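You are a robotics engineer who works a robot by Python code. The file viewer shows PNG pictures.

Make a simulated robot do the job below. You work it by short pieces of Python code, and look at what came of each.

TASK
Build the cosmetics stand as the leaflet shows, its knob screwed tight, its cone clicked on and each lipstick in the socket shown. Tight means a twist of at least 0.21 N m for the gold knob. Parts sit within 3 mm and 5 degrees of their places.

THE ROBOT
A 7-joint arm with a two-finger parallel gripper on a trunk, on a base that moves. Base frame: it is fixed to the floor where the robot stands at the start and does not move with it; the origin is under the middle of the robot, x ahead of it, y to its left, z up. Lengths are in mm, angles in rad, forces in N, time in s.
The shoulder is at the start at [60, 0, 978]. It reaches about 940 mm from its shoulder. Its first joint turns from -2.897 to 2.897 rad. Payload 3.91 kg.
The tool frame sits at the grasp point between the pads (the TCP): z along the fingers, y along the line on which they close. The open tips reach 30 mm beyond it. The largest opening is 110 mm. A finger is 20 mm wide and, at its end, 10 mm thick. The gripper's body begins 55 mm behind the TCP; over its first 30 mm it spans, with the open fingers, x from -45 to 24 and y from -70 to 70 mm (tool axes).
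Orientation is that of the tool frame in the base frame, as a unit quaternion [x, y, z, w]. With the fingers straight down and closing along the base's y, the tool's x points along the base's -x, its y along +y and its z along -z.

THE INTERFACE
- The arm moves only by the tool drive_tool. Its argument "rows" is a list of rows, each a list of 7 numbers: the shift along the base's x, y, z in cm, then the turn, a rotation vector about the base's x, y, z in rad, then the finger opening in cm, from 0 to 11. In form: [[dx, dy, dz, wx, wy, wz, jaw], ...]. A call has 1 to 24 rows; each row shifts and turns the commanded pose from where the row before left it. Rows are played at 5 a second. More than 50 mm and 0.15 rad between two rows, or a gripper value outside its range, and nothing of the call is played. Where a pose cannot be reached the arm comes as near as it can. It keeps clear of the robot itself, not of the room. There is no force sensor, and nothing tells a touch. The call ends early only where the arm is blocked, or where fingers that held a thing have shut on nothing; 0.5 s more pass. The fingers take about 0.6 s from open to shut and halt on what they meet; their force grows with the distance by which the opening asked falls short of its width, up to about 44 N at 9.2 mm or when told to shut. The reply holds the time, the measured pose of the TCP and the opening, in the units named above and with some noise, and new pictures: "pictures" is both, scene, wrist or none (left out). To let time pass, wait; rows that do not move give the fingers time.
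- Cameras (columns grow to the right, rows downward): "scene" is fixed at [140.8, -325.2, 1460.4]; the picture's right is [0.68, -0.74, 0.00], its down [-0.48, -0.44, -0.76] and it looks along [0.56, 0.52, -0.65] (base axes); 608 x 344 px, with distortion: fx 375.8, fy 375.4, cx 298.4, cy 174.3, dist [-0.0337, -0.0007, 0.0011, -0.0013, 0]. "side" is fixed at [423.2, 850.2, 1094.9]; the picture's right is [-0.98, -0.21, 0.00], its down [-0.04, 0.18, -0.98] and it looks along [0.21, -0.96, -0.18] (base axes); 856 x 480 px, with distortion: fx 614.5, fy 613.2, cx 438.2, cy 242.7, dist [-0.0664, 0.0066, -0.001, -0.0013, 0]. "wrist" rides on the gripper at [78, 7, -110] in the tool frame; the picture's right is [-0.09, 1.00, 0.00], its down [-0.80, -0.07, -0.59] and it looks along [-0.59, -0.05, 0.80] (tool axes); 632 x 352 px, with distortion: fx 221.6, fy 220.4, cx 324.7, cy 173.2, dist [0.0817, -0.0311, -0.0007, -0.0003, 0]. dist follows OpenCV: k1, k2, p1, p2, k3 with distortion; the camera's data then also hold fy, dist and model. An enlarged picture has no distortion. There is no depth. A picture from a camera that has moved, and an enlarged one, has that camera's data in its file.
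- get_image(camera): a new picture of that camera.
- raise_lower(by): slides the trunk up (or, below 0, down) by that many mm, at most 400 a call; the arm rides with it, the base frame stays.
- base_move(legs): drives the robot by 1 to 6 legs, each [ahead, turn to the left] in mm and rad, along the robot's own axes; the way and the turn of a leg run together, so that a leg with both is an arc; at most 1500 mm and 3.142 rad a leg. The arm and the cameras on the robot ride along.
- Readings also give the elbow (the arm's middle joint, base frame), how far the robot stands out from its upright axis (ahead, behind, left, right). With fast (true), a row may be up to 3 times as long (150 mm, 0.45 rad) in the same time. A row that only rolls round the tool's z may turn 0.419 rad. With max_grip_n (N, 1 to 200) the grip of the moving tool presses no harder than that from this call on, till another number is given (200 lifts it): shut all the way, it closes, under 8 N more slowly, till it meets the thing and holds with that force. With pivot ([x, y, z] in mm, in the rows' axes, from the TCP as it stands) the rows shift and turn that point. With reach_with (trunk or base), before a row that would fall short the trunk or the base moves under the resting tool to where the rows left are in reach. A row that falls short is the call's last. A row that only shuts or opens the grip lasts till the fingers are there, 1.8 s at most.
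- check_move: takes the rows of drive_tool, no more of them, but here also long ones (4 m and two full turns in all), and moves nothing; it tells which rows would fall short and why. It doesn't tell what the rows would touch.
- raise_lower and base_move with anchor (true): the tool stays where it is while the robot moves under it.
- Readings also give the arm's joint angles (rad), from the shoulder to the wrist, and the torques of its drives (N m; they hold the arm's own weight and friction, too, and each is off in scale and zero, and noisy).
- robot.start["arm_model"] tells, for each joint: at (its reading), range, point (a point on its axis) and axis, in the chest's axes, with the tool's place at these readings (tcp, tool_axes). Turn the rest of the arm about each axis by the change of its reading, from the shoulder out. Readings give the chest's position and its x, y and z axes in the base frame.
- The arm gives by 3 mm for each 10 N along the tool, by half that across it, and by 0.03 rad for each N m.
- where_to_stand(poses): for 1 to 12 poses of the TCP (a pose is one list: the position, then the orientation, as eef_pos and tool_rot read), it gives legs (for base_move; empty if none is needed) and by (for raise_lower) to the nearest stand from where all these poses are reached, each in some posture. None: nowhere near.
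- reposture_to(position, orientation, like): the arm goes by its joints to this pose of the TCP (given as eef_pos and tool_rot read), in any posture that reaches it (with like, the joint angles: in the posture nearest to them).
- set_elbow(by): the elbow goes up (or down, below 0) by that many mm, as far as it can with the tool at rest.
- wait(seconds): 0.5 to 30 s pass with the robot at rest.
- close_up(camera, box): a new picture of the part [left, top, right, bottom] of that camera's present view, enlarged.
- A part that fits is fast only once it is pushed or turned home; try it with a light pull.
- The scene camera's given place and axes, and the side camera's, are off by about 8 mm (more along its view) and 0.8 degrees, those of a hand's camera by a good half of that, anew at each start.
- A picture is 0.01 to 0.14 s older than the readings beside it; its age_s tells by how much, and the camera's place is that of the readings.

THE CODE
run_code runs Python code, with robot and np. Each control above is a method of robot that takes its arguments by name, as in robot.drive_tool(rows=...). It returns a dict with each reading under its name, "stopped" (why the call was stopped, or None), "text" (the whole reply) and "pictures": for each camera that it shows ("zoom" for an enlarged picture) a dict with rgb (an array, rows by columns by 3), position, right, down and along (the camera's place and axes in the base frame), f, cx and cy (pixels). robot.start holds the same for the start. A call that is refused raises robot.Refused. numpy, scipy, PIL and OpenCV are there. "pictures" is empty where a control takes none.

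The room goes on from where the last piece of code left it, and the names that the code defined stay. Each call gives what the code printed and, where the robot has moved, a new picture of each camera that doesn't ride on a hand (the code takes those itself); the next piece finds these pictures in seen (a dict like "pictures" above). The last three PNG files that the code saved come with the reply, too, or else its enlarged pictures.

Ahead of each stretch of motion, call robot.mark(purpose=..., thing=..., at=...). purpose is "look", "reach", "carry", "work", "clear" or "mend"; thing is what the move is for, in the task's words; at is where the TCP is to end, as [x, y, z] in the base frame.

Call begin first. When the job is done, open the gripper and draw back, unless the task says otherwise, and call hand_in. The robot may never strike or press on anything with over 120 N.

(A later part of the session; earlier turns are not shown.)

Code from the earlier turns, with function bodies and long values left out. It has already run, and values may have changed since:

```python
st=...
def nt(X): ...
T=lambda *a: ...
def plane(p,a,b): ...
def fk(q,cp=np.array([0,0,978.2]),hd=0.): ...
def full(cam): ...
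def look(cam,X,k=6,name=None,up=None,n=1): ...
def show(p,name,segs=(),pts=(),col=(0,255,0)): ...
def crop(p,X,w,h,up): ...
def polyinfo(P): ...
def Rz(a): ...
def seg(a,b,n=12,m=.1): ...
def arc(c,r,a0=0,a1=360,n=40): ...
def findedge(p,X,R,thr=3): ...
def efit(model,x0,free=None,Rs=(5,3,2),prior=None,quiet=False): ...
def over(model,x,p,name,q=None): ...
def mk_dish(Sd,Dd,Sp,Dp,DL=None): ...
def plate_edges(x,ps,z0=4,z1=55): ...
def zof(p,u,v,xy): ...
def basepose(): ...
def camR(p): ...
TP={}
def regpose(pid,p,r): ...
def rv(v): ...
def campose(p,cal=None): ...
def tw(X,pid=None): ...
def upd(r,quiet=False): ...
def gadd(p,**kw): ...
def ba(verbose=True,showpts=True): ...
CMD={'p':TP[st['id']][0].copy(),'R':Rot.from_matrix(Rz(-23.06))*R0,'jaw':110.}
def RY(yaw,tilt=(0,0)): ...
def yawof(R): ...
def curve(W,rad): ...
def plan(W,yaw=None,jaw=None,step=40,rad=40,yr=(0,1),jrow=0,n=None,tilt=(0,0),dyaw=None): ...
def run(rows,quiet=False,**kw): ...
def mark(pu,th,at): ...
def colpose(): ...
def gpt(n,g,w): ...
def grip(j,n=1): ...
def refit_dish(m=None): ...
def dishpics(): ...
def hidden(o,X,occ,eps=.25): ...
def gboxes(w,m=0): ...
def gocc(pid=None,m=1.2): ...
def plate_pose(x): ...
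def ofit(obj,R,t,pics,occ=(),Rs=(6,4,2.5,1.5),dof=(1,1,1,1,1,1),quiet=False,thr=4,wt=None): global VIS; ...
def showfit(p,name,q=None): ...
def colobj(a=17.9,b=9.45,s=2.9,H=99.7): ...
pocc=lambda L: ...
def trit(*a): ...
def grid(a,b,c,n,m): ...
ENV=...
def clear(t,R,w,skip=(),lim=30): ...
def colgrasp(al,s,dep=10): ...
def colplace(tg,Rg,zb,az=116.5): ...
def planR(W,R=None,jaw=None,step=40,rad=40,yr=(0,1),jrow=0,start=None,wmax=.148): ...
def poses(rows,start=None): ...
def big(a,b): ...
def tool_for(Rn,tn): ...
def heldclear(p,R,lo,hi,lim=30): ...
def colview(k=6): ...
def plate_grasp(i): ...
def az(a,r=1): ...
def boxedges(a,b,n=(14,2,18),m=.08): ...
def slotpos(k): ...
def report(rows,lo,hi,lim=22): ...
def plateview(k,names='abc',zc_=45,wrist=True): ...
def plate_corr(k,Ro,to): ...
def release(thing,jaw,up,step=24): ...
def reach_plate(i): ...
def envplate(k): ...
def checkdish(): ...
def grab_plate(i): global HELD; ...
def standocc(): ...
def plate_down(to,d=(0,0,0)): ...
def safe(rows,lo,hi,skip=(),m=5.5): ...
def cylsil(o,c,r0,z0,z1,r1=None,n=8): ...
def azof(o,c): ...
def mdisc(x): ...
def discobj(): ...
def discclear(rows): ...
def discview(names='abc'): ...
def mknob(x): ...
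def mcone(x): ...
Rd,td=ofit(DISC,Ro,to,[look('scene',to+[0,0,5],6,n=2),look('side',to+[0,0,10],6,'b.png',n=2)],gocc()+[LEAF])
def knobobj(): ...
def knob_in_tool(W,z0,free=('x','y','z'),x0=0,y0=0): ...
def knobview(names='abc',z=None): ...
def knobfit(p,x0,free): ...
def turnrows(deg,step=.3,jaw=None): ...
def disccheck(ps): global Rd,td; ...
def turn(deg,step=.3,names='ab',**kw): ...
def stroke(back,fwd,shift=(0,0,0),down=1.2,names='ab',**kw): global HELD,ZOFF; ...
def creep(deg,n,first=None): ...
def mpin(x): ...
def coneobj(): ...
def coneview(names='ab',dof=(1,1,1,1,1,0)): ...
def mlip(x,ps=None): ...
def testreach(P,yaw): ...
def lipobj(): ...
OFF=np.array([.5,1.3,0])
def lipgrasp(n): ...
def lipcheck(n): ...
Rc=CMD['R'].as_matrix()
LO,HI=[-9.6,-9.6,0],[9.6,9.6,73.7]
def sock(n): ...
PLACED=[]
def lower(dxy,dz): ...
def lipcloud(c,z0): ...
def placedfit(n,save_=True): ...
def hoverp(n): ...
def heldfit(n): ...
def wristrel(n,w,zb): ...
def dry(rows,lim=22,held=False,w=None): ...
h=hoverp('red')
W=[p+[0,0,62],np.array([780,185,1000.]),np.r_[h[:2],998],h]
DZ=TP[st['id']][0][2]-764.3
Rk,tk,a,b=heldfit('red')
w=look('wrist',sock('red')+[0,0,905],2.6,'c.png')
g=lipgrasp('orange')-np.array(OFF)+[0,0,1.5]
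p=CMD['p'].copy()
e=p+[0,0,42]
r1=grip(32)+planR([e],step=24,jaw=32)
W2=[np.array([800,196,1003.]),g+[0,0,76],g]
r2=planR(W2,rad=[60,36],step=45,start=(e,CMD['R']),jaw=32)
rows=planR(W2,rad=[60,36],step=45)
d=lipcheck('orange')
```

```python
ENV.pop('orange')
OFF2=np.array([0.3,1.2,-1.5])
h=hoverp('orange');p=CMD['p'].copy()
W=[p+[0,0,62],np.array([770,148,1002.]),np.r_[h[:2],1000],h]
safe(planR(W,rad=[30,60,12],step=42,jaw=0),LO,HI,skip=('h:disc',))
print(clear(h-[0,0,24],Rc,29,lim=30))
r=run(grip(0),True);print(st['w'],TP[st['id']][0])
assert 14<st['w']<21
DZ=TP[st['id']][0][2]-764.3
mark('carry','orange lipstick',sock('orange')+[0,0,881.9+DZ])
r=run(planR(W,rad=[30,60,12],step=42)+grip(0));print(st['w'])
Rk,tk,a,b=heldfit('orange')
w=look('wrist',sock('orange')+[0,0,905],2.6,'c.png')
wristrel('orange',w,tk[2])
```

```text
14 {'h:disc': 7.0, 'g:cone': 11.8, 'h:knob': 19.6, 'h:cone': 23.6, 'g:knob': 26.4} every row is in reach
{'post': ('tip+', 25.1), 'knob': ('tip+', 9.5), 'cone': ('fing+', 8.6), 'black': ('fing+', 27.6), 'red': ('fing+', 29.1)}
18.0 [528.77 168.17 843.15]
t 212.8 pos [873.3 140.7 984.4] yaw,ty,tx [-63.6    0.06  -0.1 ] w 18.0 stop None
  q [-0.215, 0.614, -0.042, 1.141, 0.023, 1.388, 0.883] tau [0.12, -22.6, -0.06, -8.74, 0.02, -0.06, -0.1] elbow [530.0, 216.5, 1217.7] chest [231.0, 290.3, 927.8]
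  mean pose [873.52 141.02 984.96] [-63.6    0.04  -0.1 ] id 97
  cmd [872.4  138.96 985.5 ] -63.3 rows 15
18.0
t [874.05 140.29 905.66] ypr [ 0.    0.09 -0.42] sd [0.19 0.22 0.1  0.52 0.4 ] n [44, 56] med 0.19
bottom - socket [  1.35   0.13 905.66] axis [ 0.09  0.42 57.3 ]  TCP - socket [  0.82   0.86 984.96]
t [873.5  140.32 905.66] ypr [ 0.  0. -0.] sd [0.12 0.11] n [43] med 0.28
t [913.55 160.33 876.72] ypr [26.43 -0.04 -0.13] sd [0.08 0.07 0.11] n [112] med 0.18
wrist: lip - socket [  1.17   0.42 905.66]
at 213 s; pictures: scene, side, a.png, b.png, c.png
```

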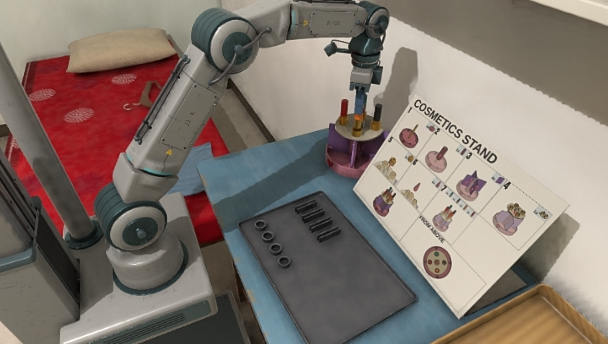

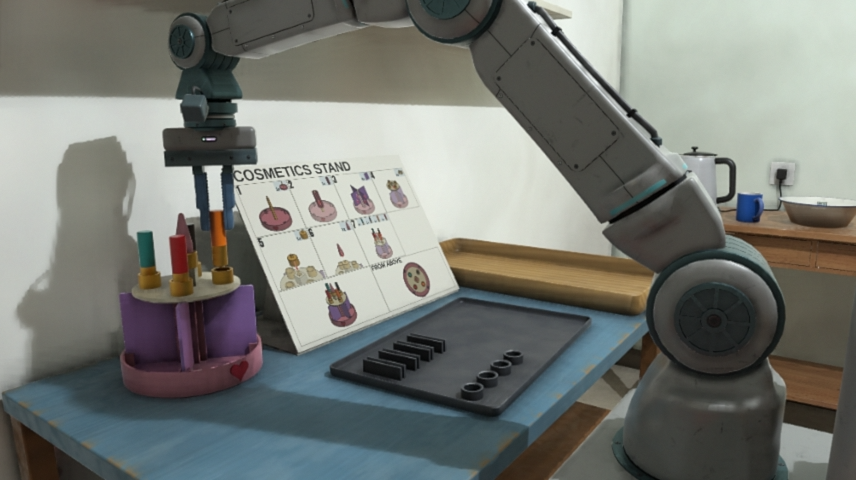

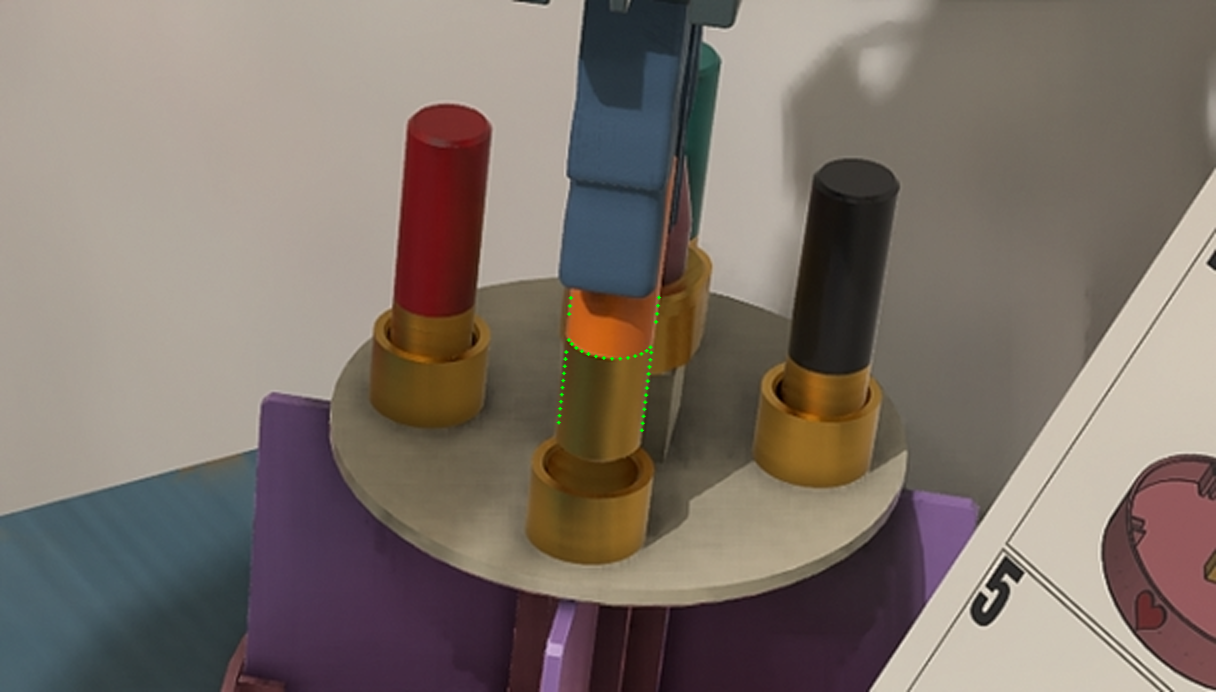

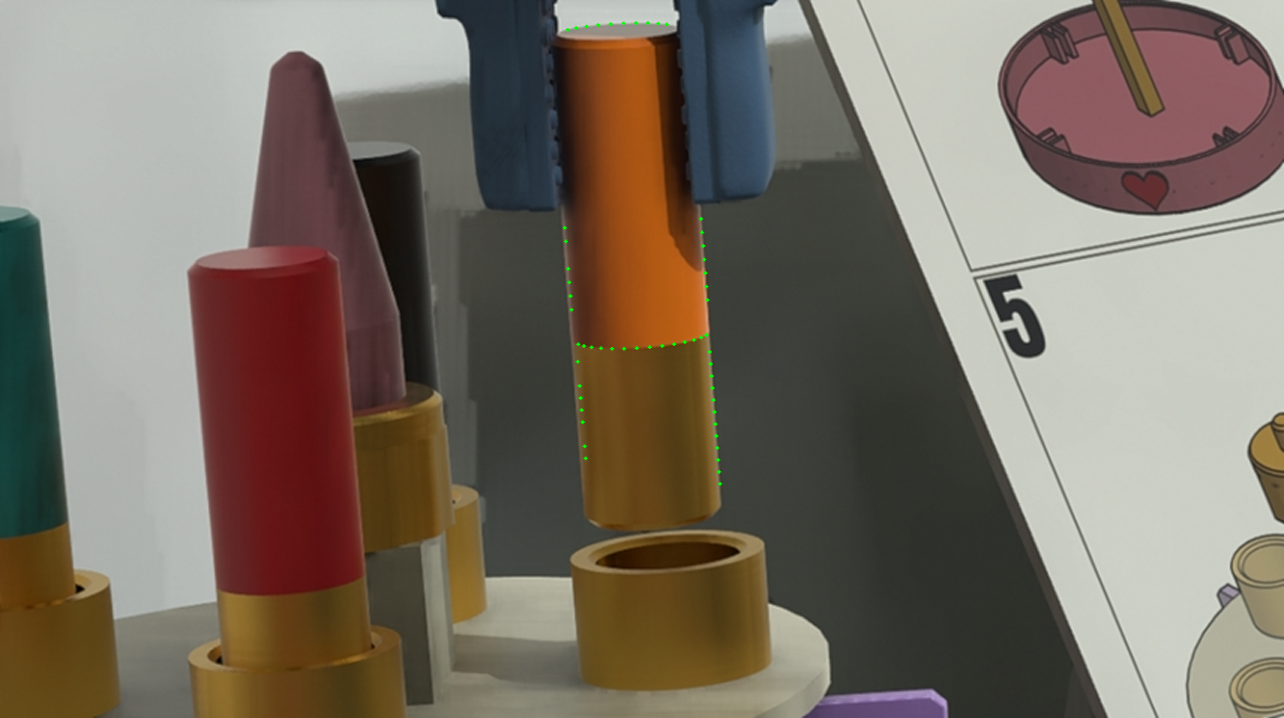

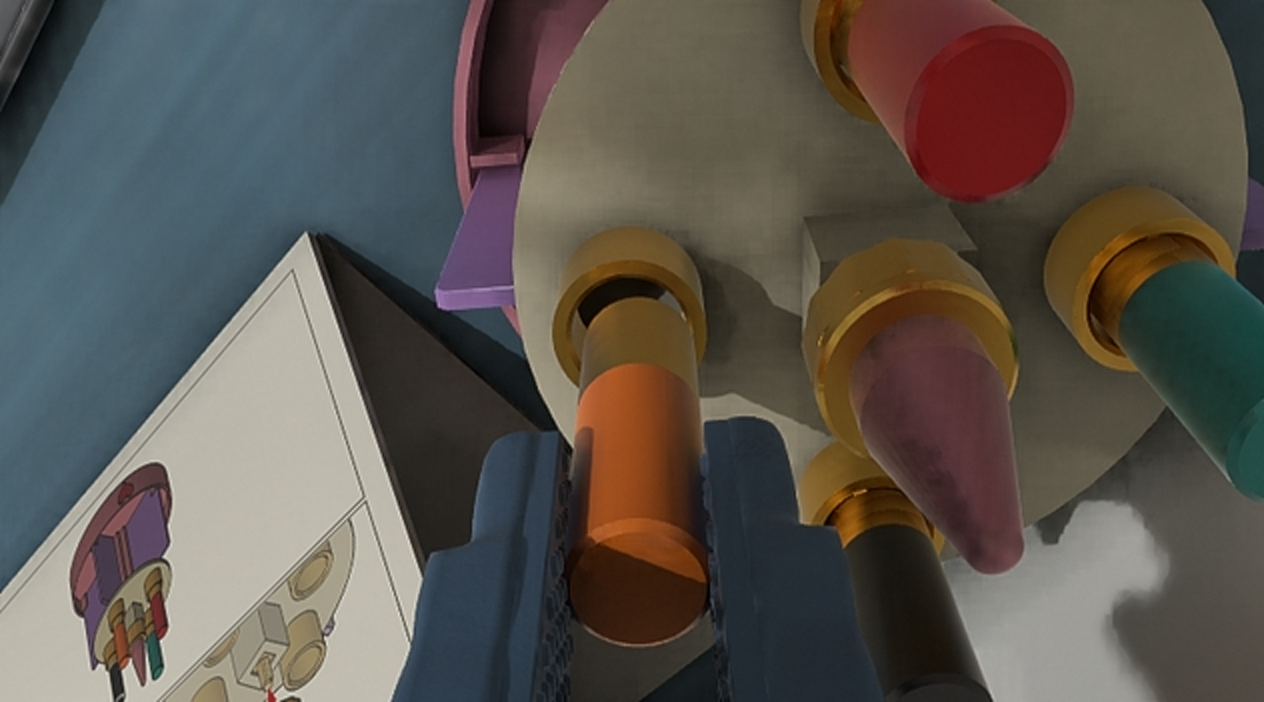

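```python
r=lower([-1.45,-0.3],23.9)
print('bottom',TP[st['id']][0][2]-DZ)
Rk,tk,a,b=heldfit('orange')
ENV['orange']=lipcloud(sock('orange'),881.9)
p=CMD['p'].copy()
WE=[p+[0,0,62],np.array([740,160,1045.])]
dry(grip(29)+planR(WE,rad=22,step=35,jaw=29))
```

```text
t 214.3 pos [873.1 140.8 961.4] yaw,ty,tx [-63.6    0.06  -0.1 ] w 18.0 stop None
  q [-0.215, 0.62, -0.044, 1.201, 0.023, 1.323, 0.88] tau [0.56, -21.66, 0.19, -7.87, -0.06, 0.03, -0.11] elbow [534.7, 216.5, 1215.7] chest [230.9, 290.4, 927.9]
  mean pose [873.04 140.69 961.39] [-63.57   0.05  -0.09] id 98
  cmd [870.95 138.66 961.6 ] -63.3 rows 6
bottom 882.5398874573852
t [874.04 139.52 882.23] ypr [-0.   -1.17 -0.08] sd [0.44 0.48 0.1  0.81 0.8 ] n [27, 44] med 0.17
bottom - socket [  1.34  -0.64 882.23] axis [-1.17  0.08 57.29]  TCP - socket [  0.34   0.53 961.39]
[870.9 138.7 961.6] {'knob': ('tip+', 10.7), 'cone': ('fing+', 10.1), 'orange': ('tip+', 2.7)} 
[870.9 138.7 968.8] {'knob': ('tip+', 15.7), 'cone': ('fing+', 11.5), 'orange': ('tip+', 2.7)} 
[870.9 138.7 993.5] {'cone': ('tip+', 17.9), 'orange': ('tip+', 8.4)} 
[ 862.1  140.1 1022.2] {} 
[ 832.4  144.9 1029.9] {} 
[ 801.7  149.9 1034.9] {} 
[ 771.1  154.9 1039.9] {} 
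[ 747.   158.9 1043.9] {} 
[ 740.  160. 1045.] {} 
9 every row is in reach
at 214 s; pictures: scene, side, a.png, b.png
```

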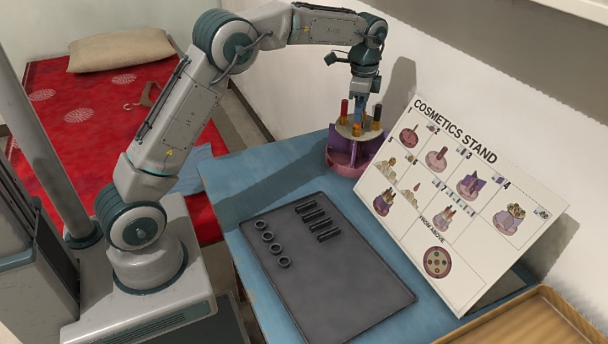

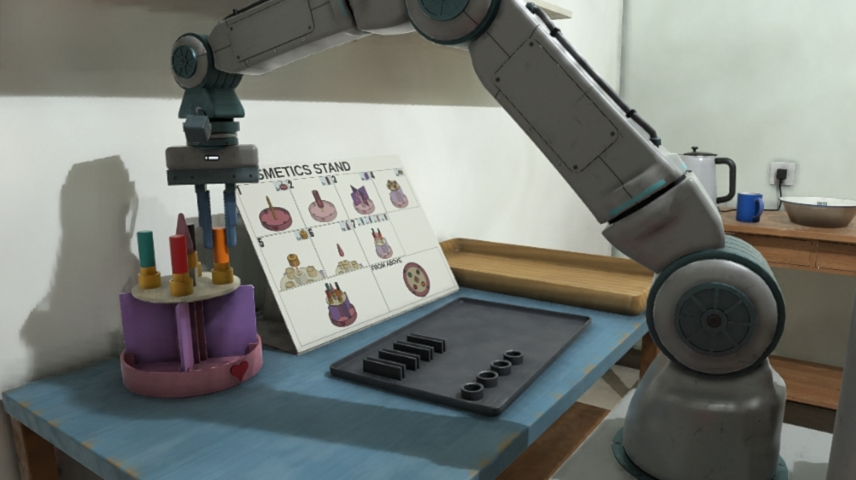

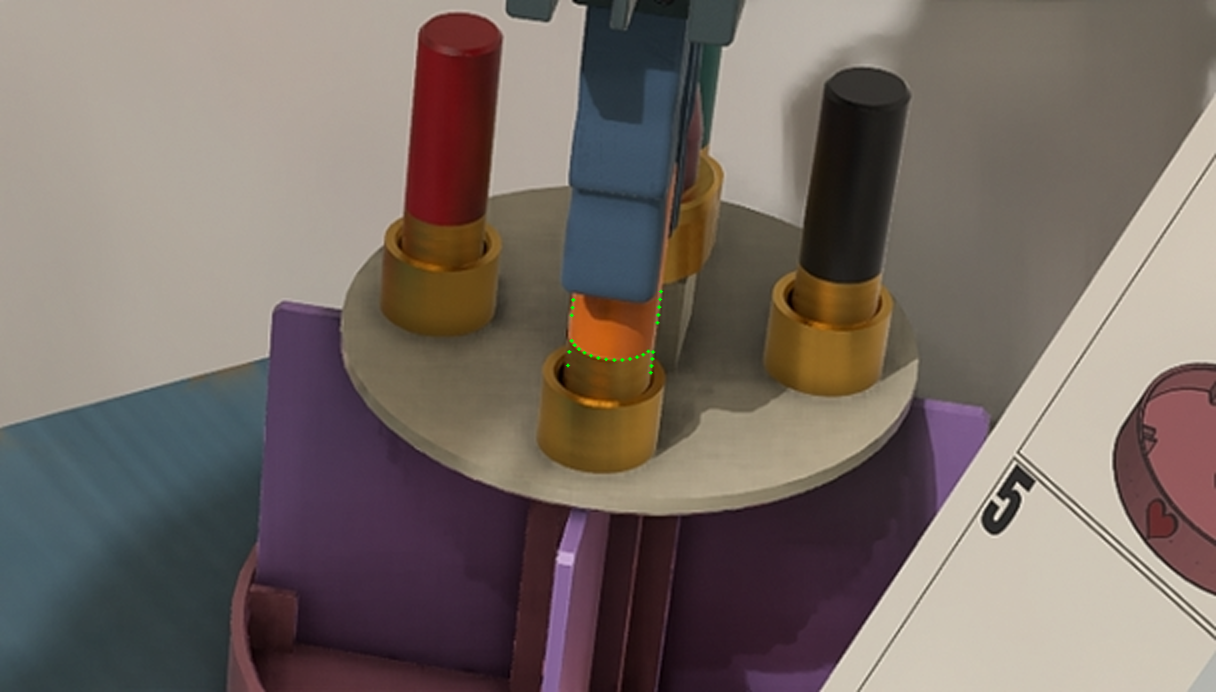

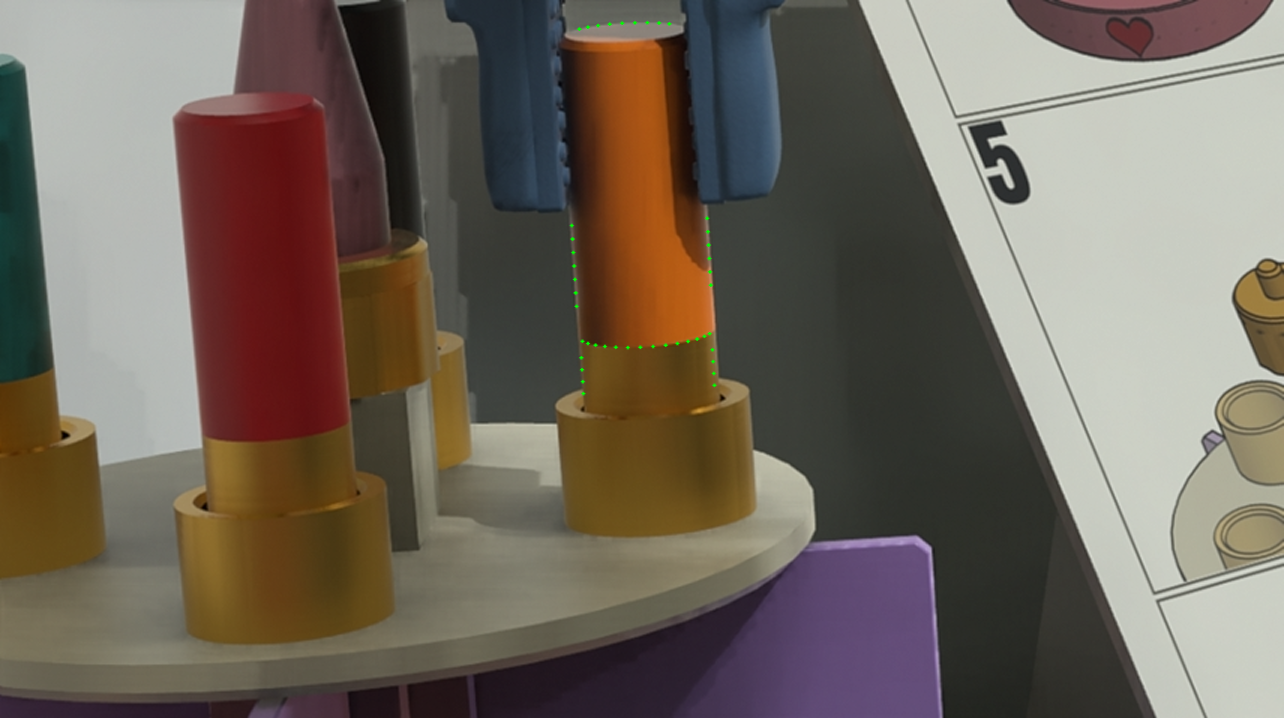

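```python
PLACED.append('orange')
p=CMD['p'].copy();E=np.array([715,165,1008.])
WE=[p+[0,0,50],E]
CMD['jaw']=30
rows=grip(30)+planR(WE,rad=12,step=32,jaw=70,jrow=4)
safe(rows,None,None,skip=('g:orange',))
mark('clear','orange lipstick',E)
r=run(rows)
for n in PLACED: a,b=placedfit(n,False)
X=np.r_[td[:2],875]
a=look('scene',X,3.6,'a.png',n=2);b=look('side',X,2.3,'b.png',n=2)
a2=look('scene',X+[0,0,20],6,n=2);b2=look('side',X+[0,0,20],5,n=2)
td0=td.copy();disccheck([a2,b2]);print(td-td0)
try: checkdish()
except Exception as ex: print(ex)
show(a,'a.png');show(b,'b.png');w=look('wrist',X+[0,0,30],2,'c.png')
```

```text
10 {'g:post': 26.0, 'g:knob': 10.3, 'g:cone': 9.6, 'g:black': 28.4, 'g:red': 29.1, 'g:orange': 3.2} every row is in reach
t 217.0 pos [ 717.1  165.3 1007.1] yaw,ty,tx [-63.6   -0.04  -0.16] w 69.7 stop None
  q [-0.218, 0.166, -0.054, 1.758, 0.007, 1.216, 0.871] tau [0.59, -13.45, -0.07, -8.32, 0.01, 0.08, -0.11] elbow [386.4, 246.8, 1294.5] chest [230.9, 290.3, 927.8]
  mean pose [ 716.56  165.73 1007.26] [-63.55  -0.07  -0.18] id 99
  cmd [ 715.  165. 1008.] -63.3 rows 10
t [934.89 119.73 882.07] ypr [-0.    0.1   0.15] sd [0.6  0.48 0.15 0.53 0.63] n [68, 13] med 0.2
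black bottom - socket [  0.5    0.21 882.07] tilt 0.18
t [955.34 182.05 882.27] ypr [-0.    0.    0.11] sd [0.41 0.42 0.07 0.46 0.44] n [28, 65] med 0.09
teal bottom - socket [  0.31   0.83 882.27] tilt 0.11
t [892.86 201.84 882.22] ypr [ 0.    0.1  -0.17] sd [0.27 0.3  0.06 0.34 0.31] n [67, 64] med 0.1
red bottom - socket [ -0.48  -0.02 882.22] tilt 0.2
t [872.56 138.98 882.24] ypr [ 0.    0.59 -0.55] sd [0.27 0.3  0.07 0.35 0.34] n [68, 63] med 0.15
orange bottom - socket [ -0.14  -1.18 882.24] tilt 0.8
t [913.85 160.76 876.77] ypr [26.55 -0.03 -0.12] sd [0.05 0.06 0.05 0.08 0.07 0.09] n [166, 187] med 0.2
[-0.01  0.07  0.06]
'list' object has no attribute 'values'
at 217 s; pictures: scene, side, a.png, b.png, c.png
```

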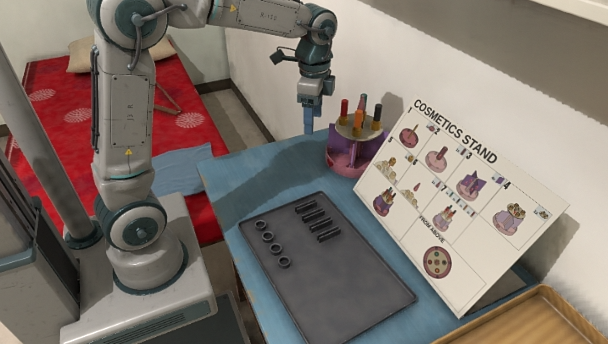

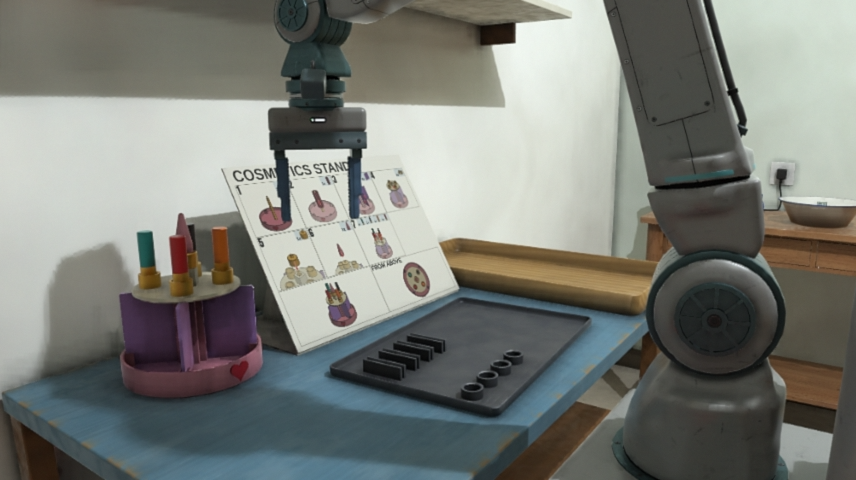

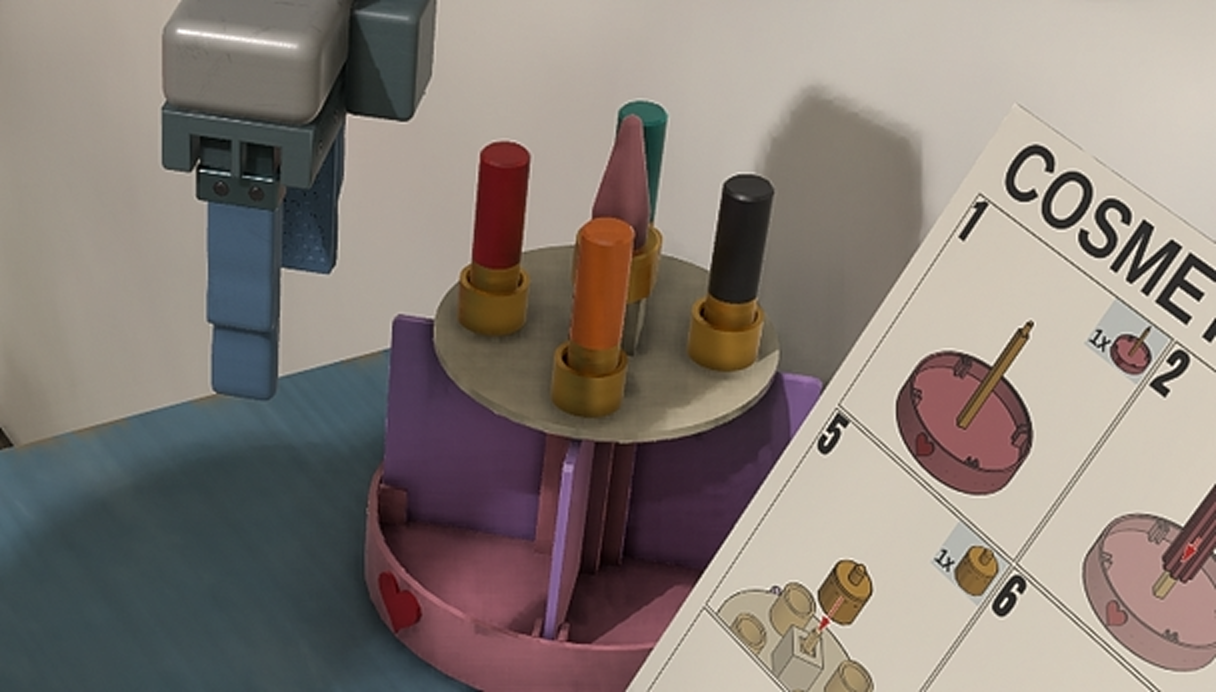

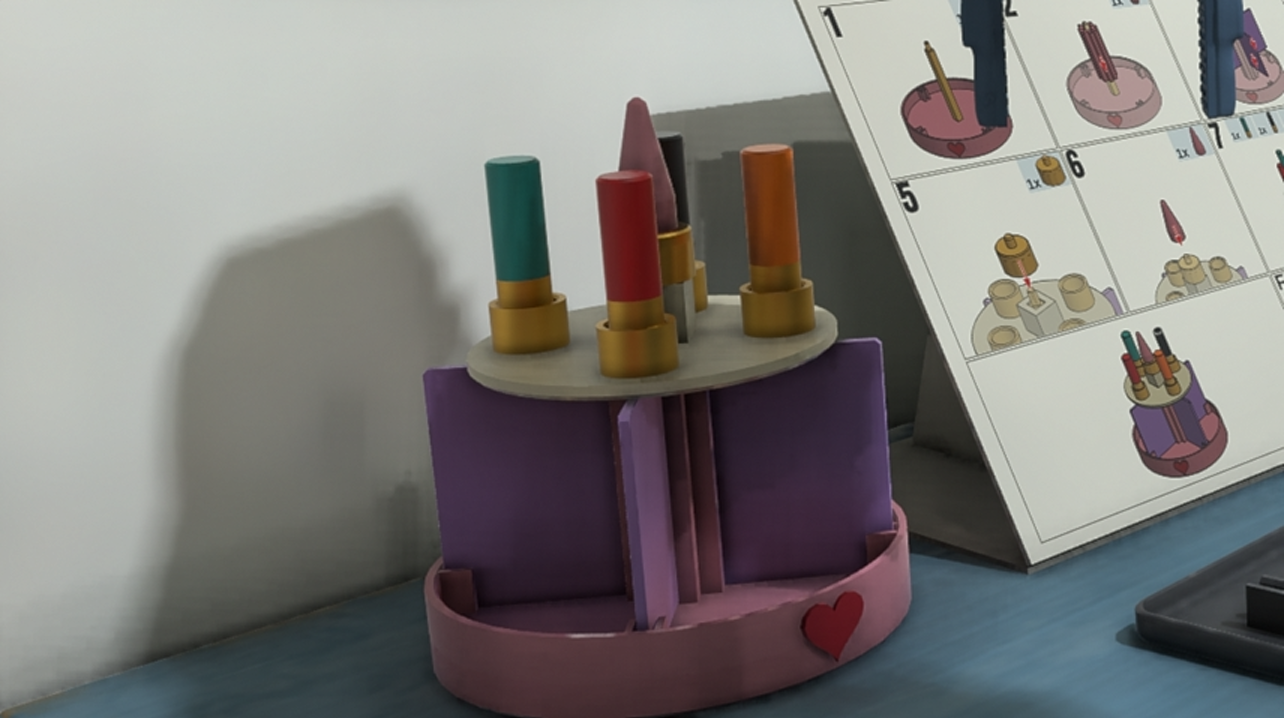

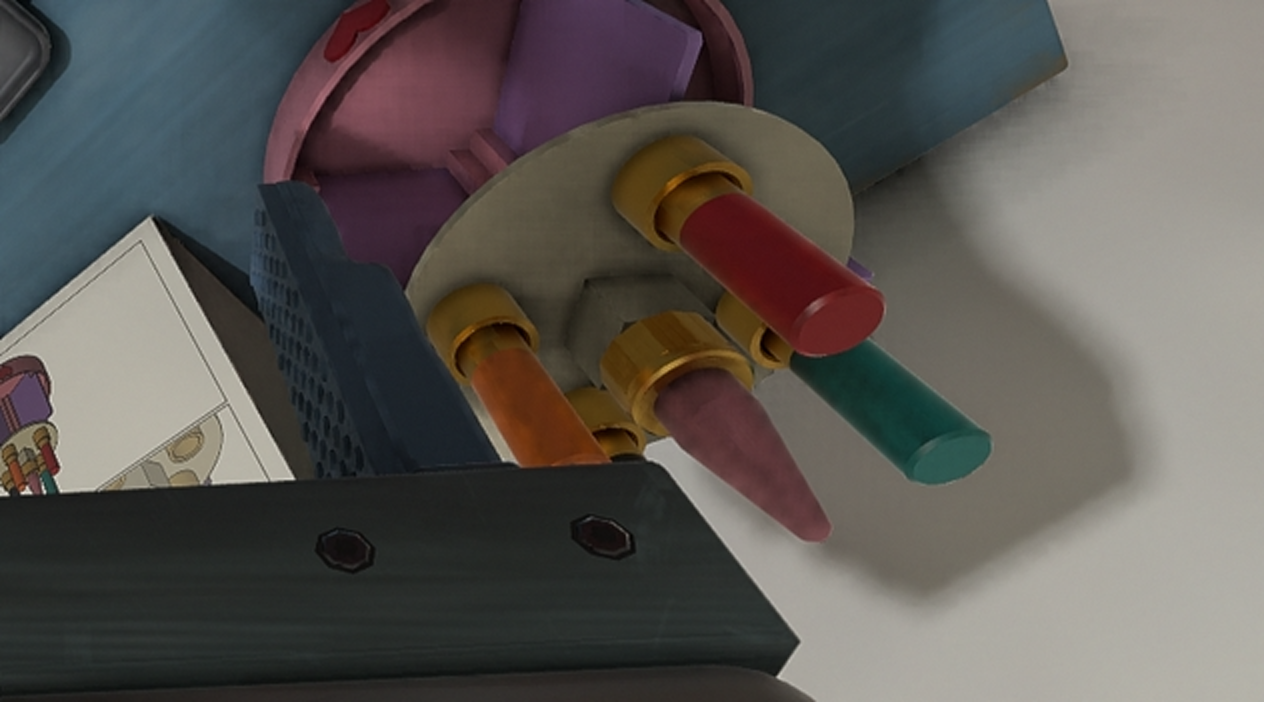

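Request:
hand_in()

```text
Handed in.
```

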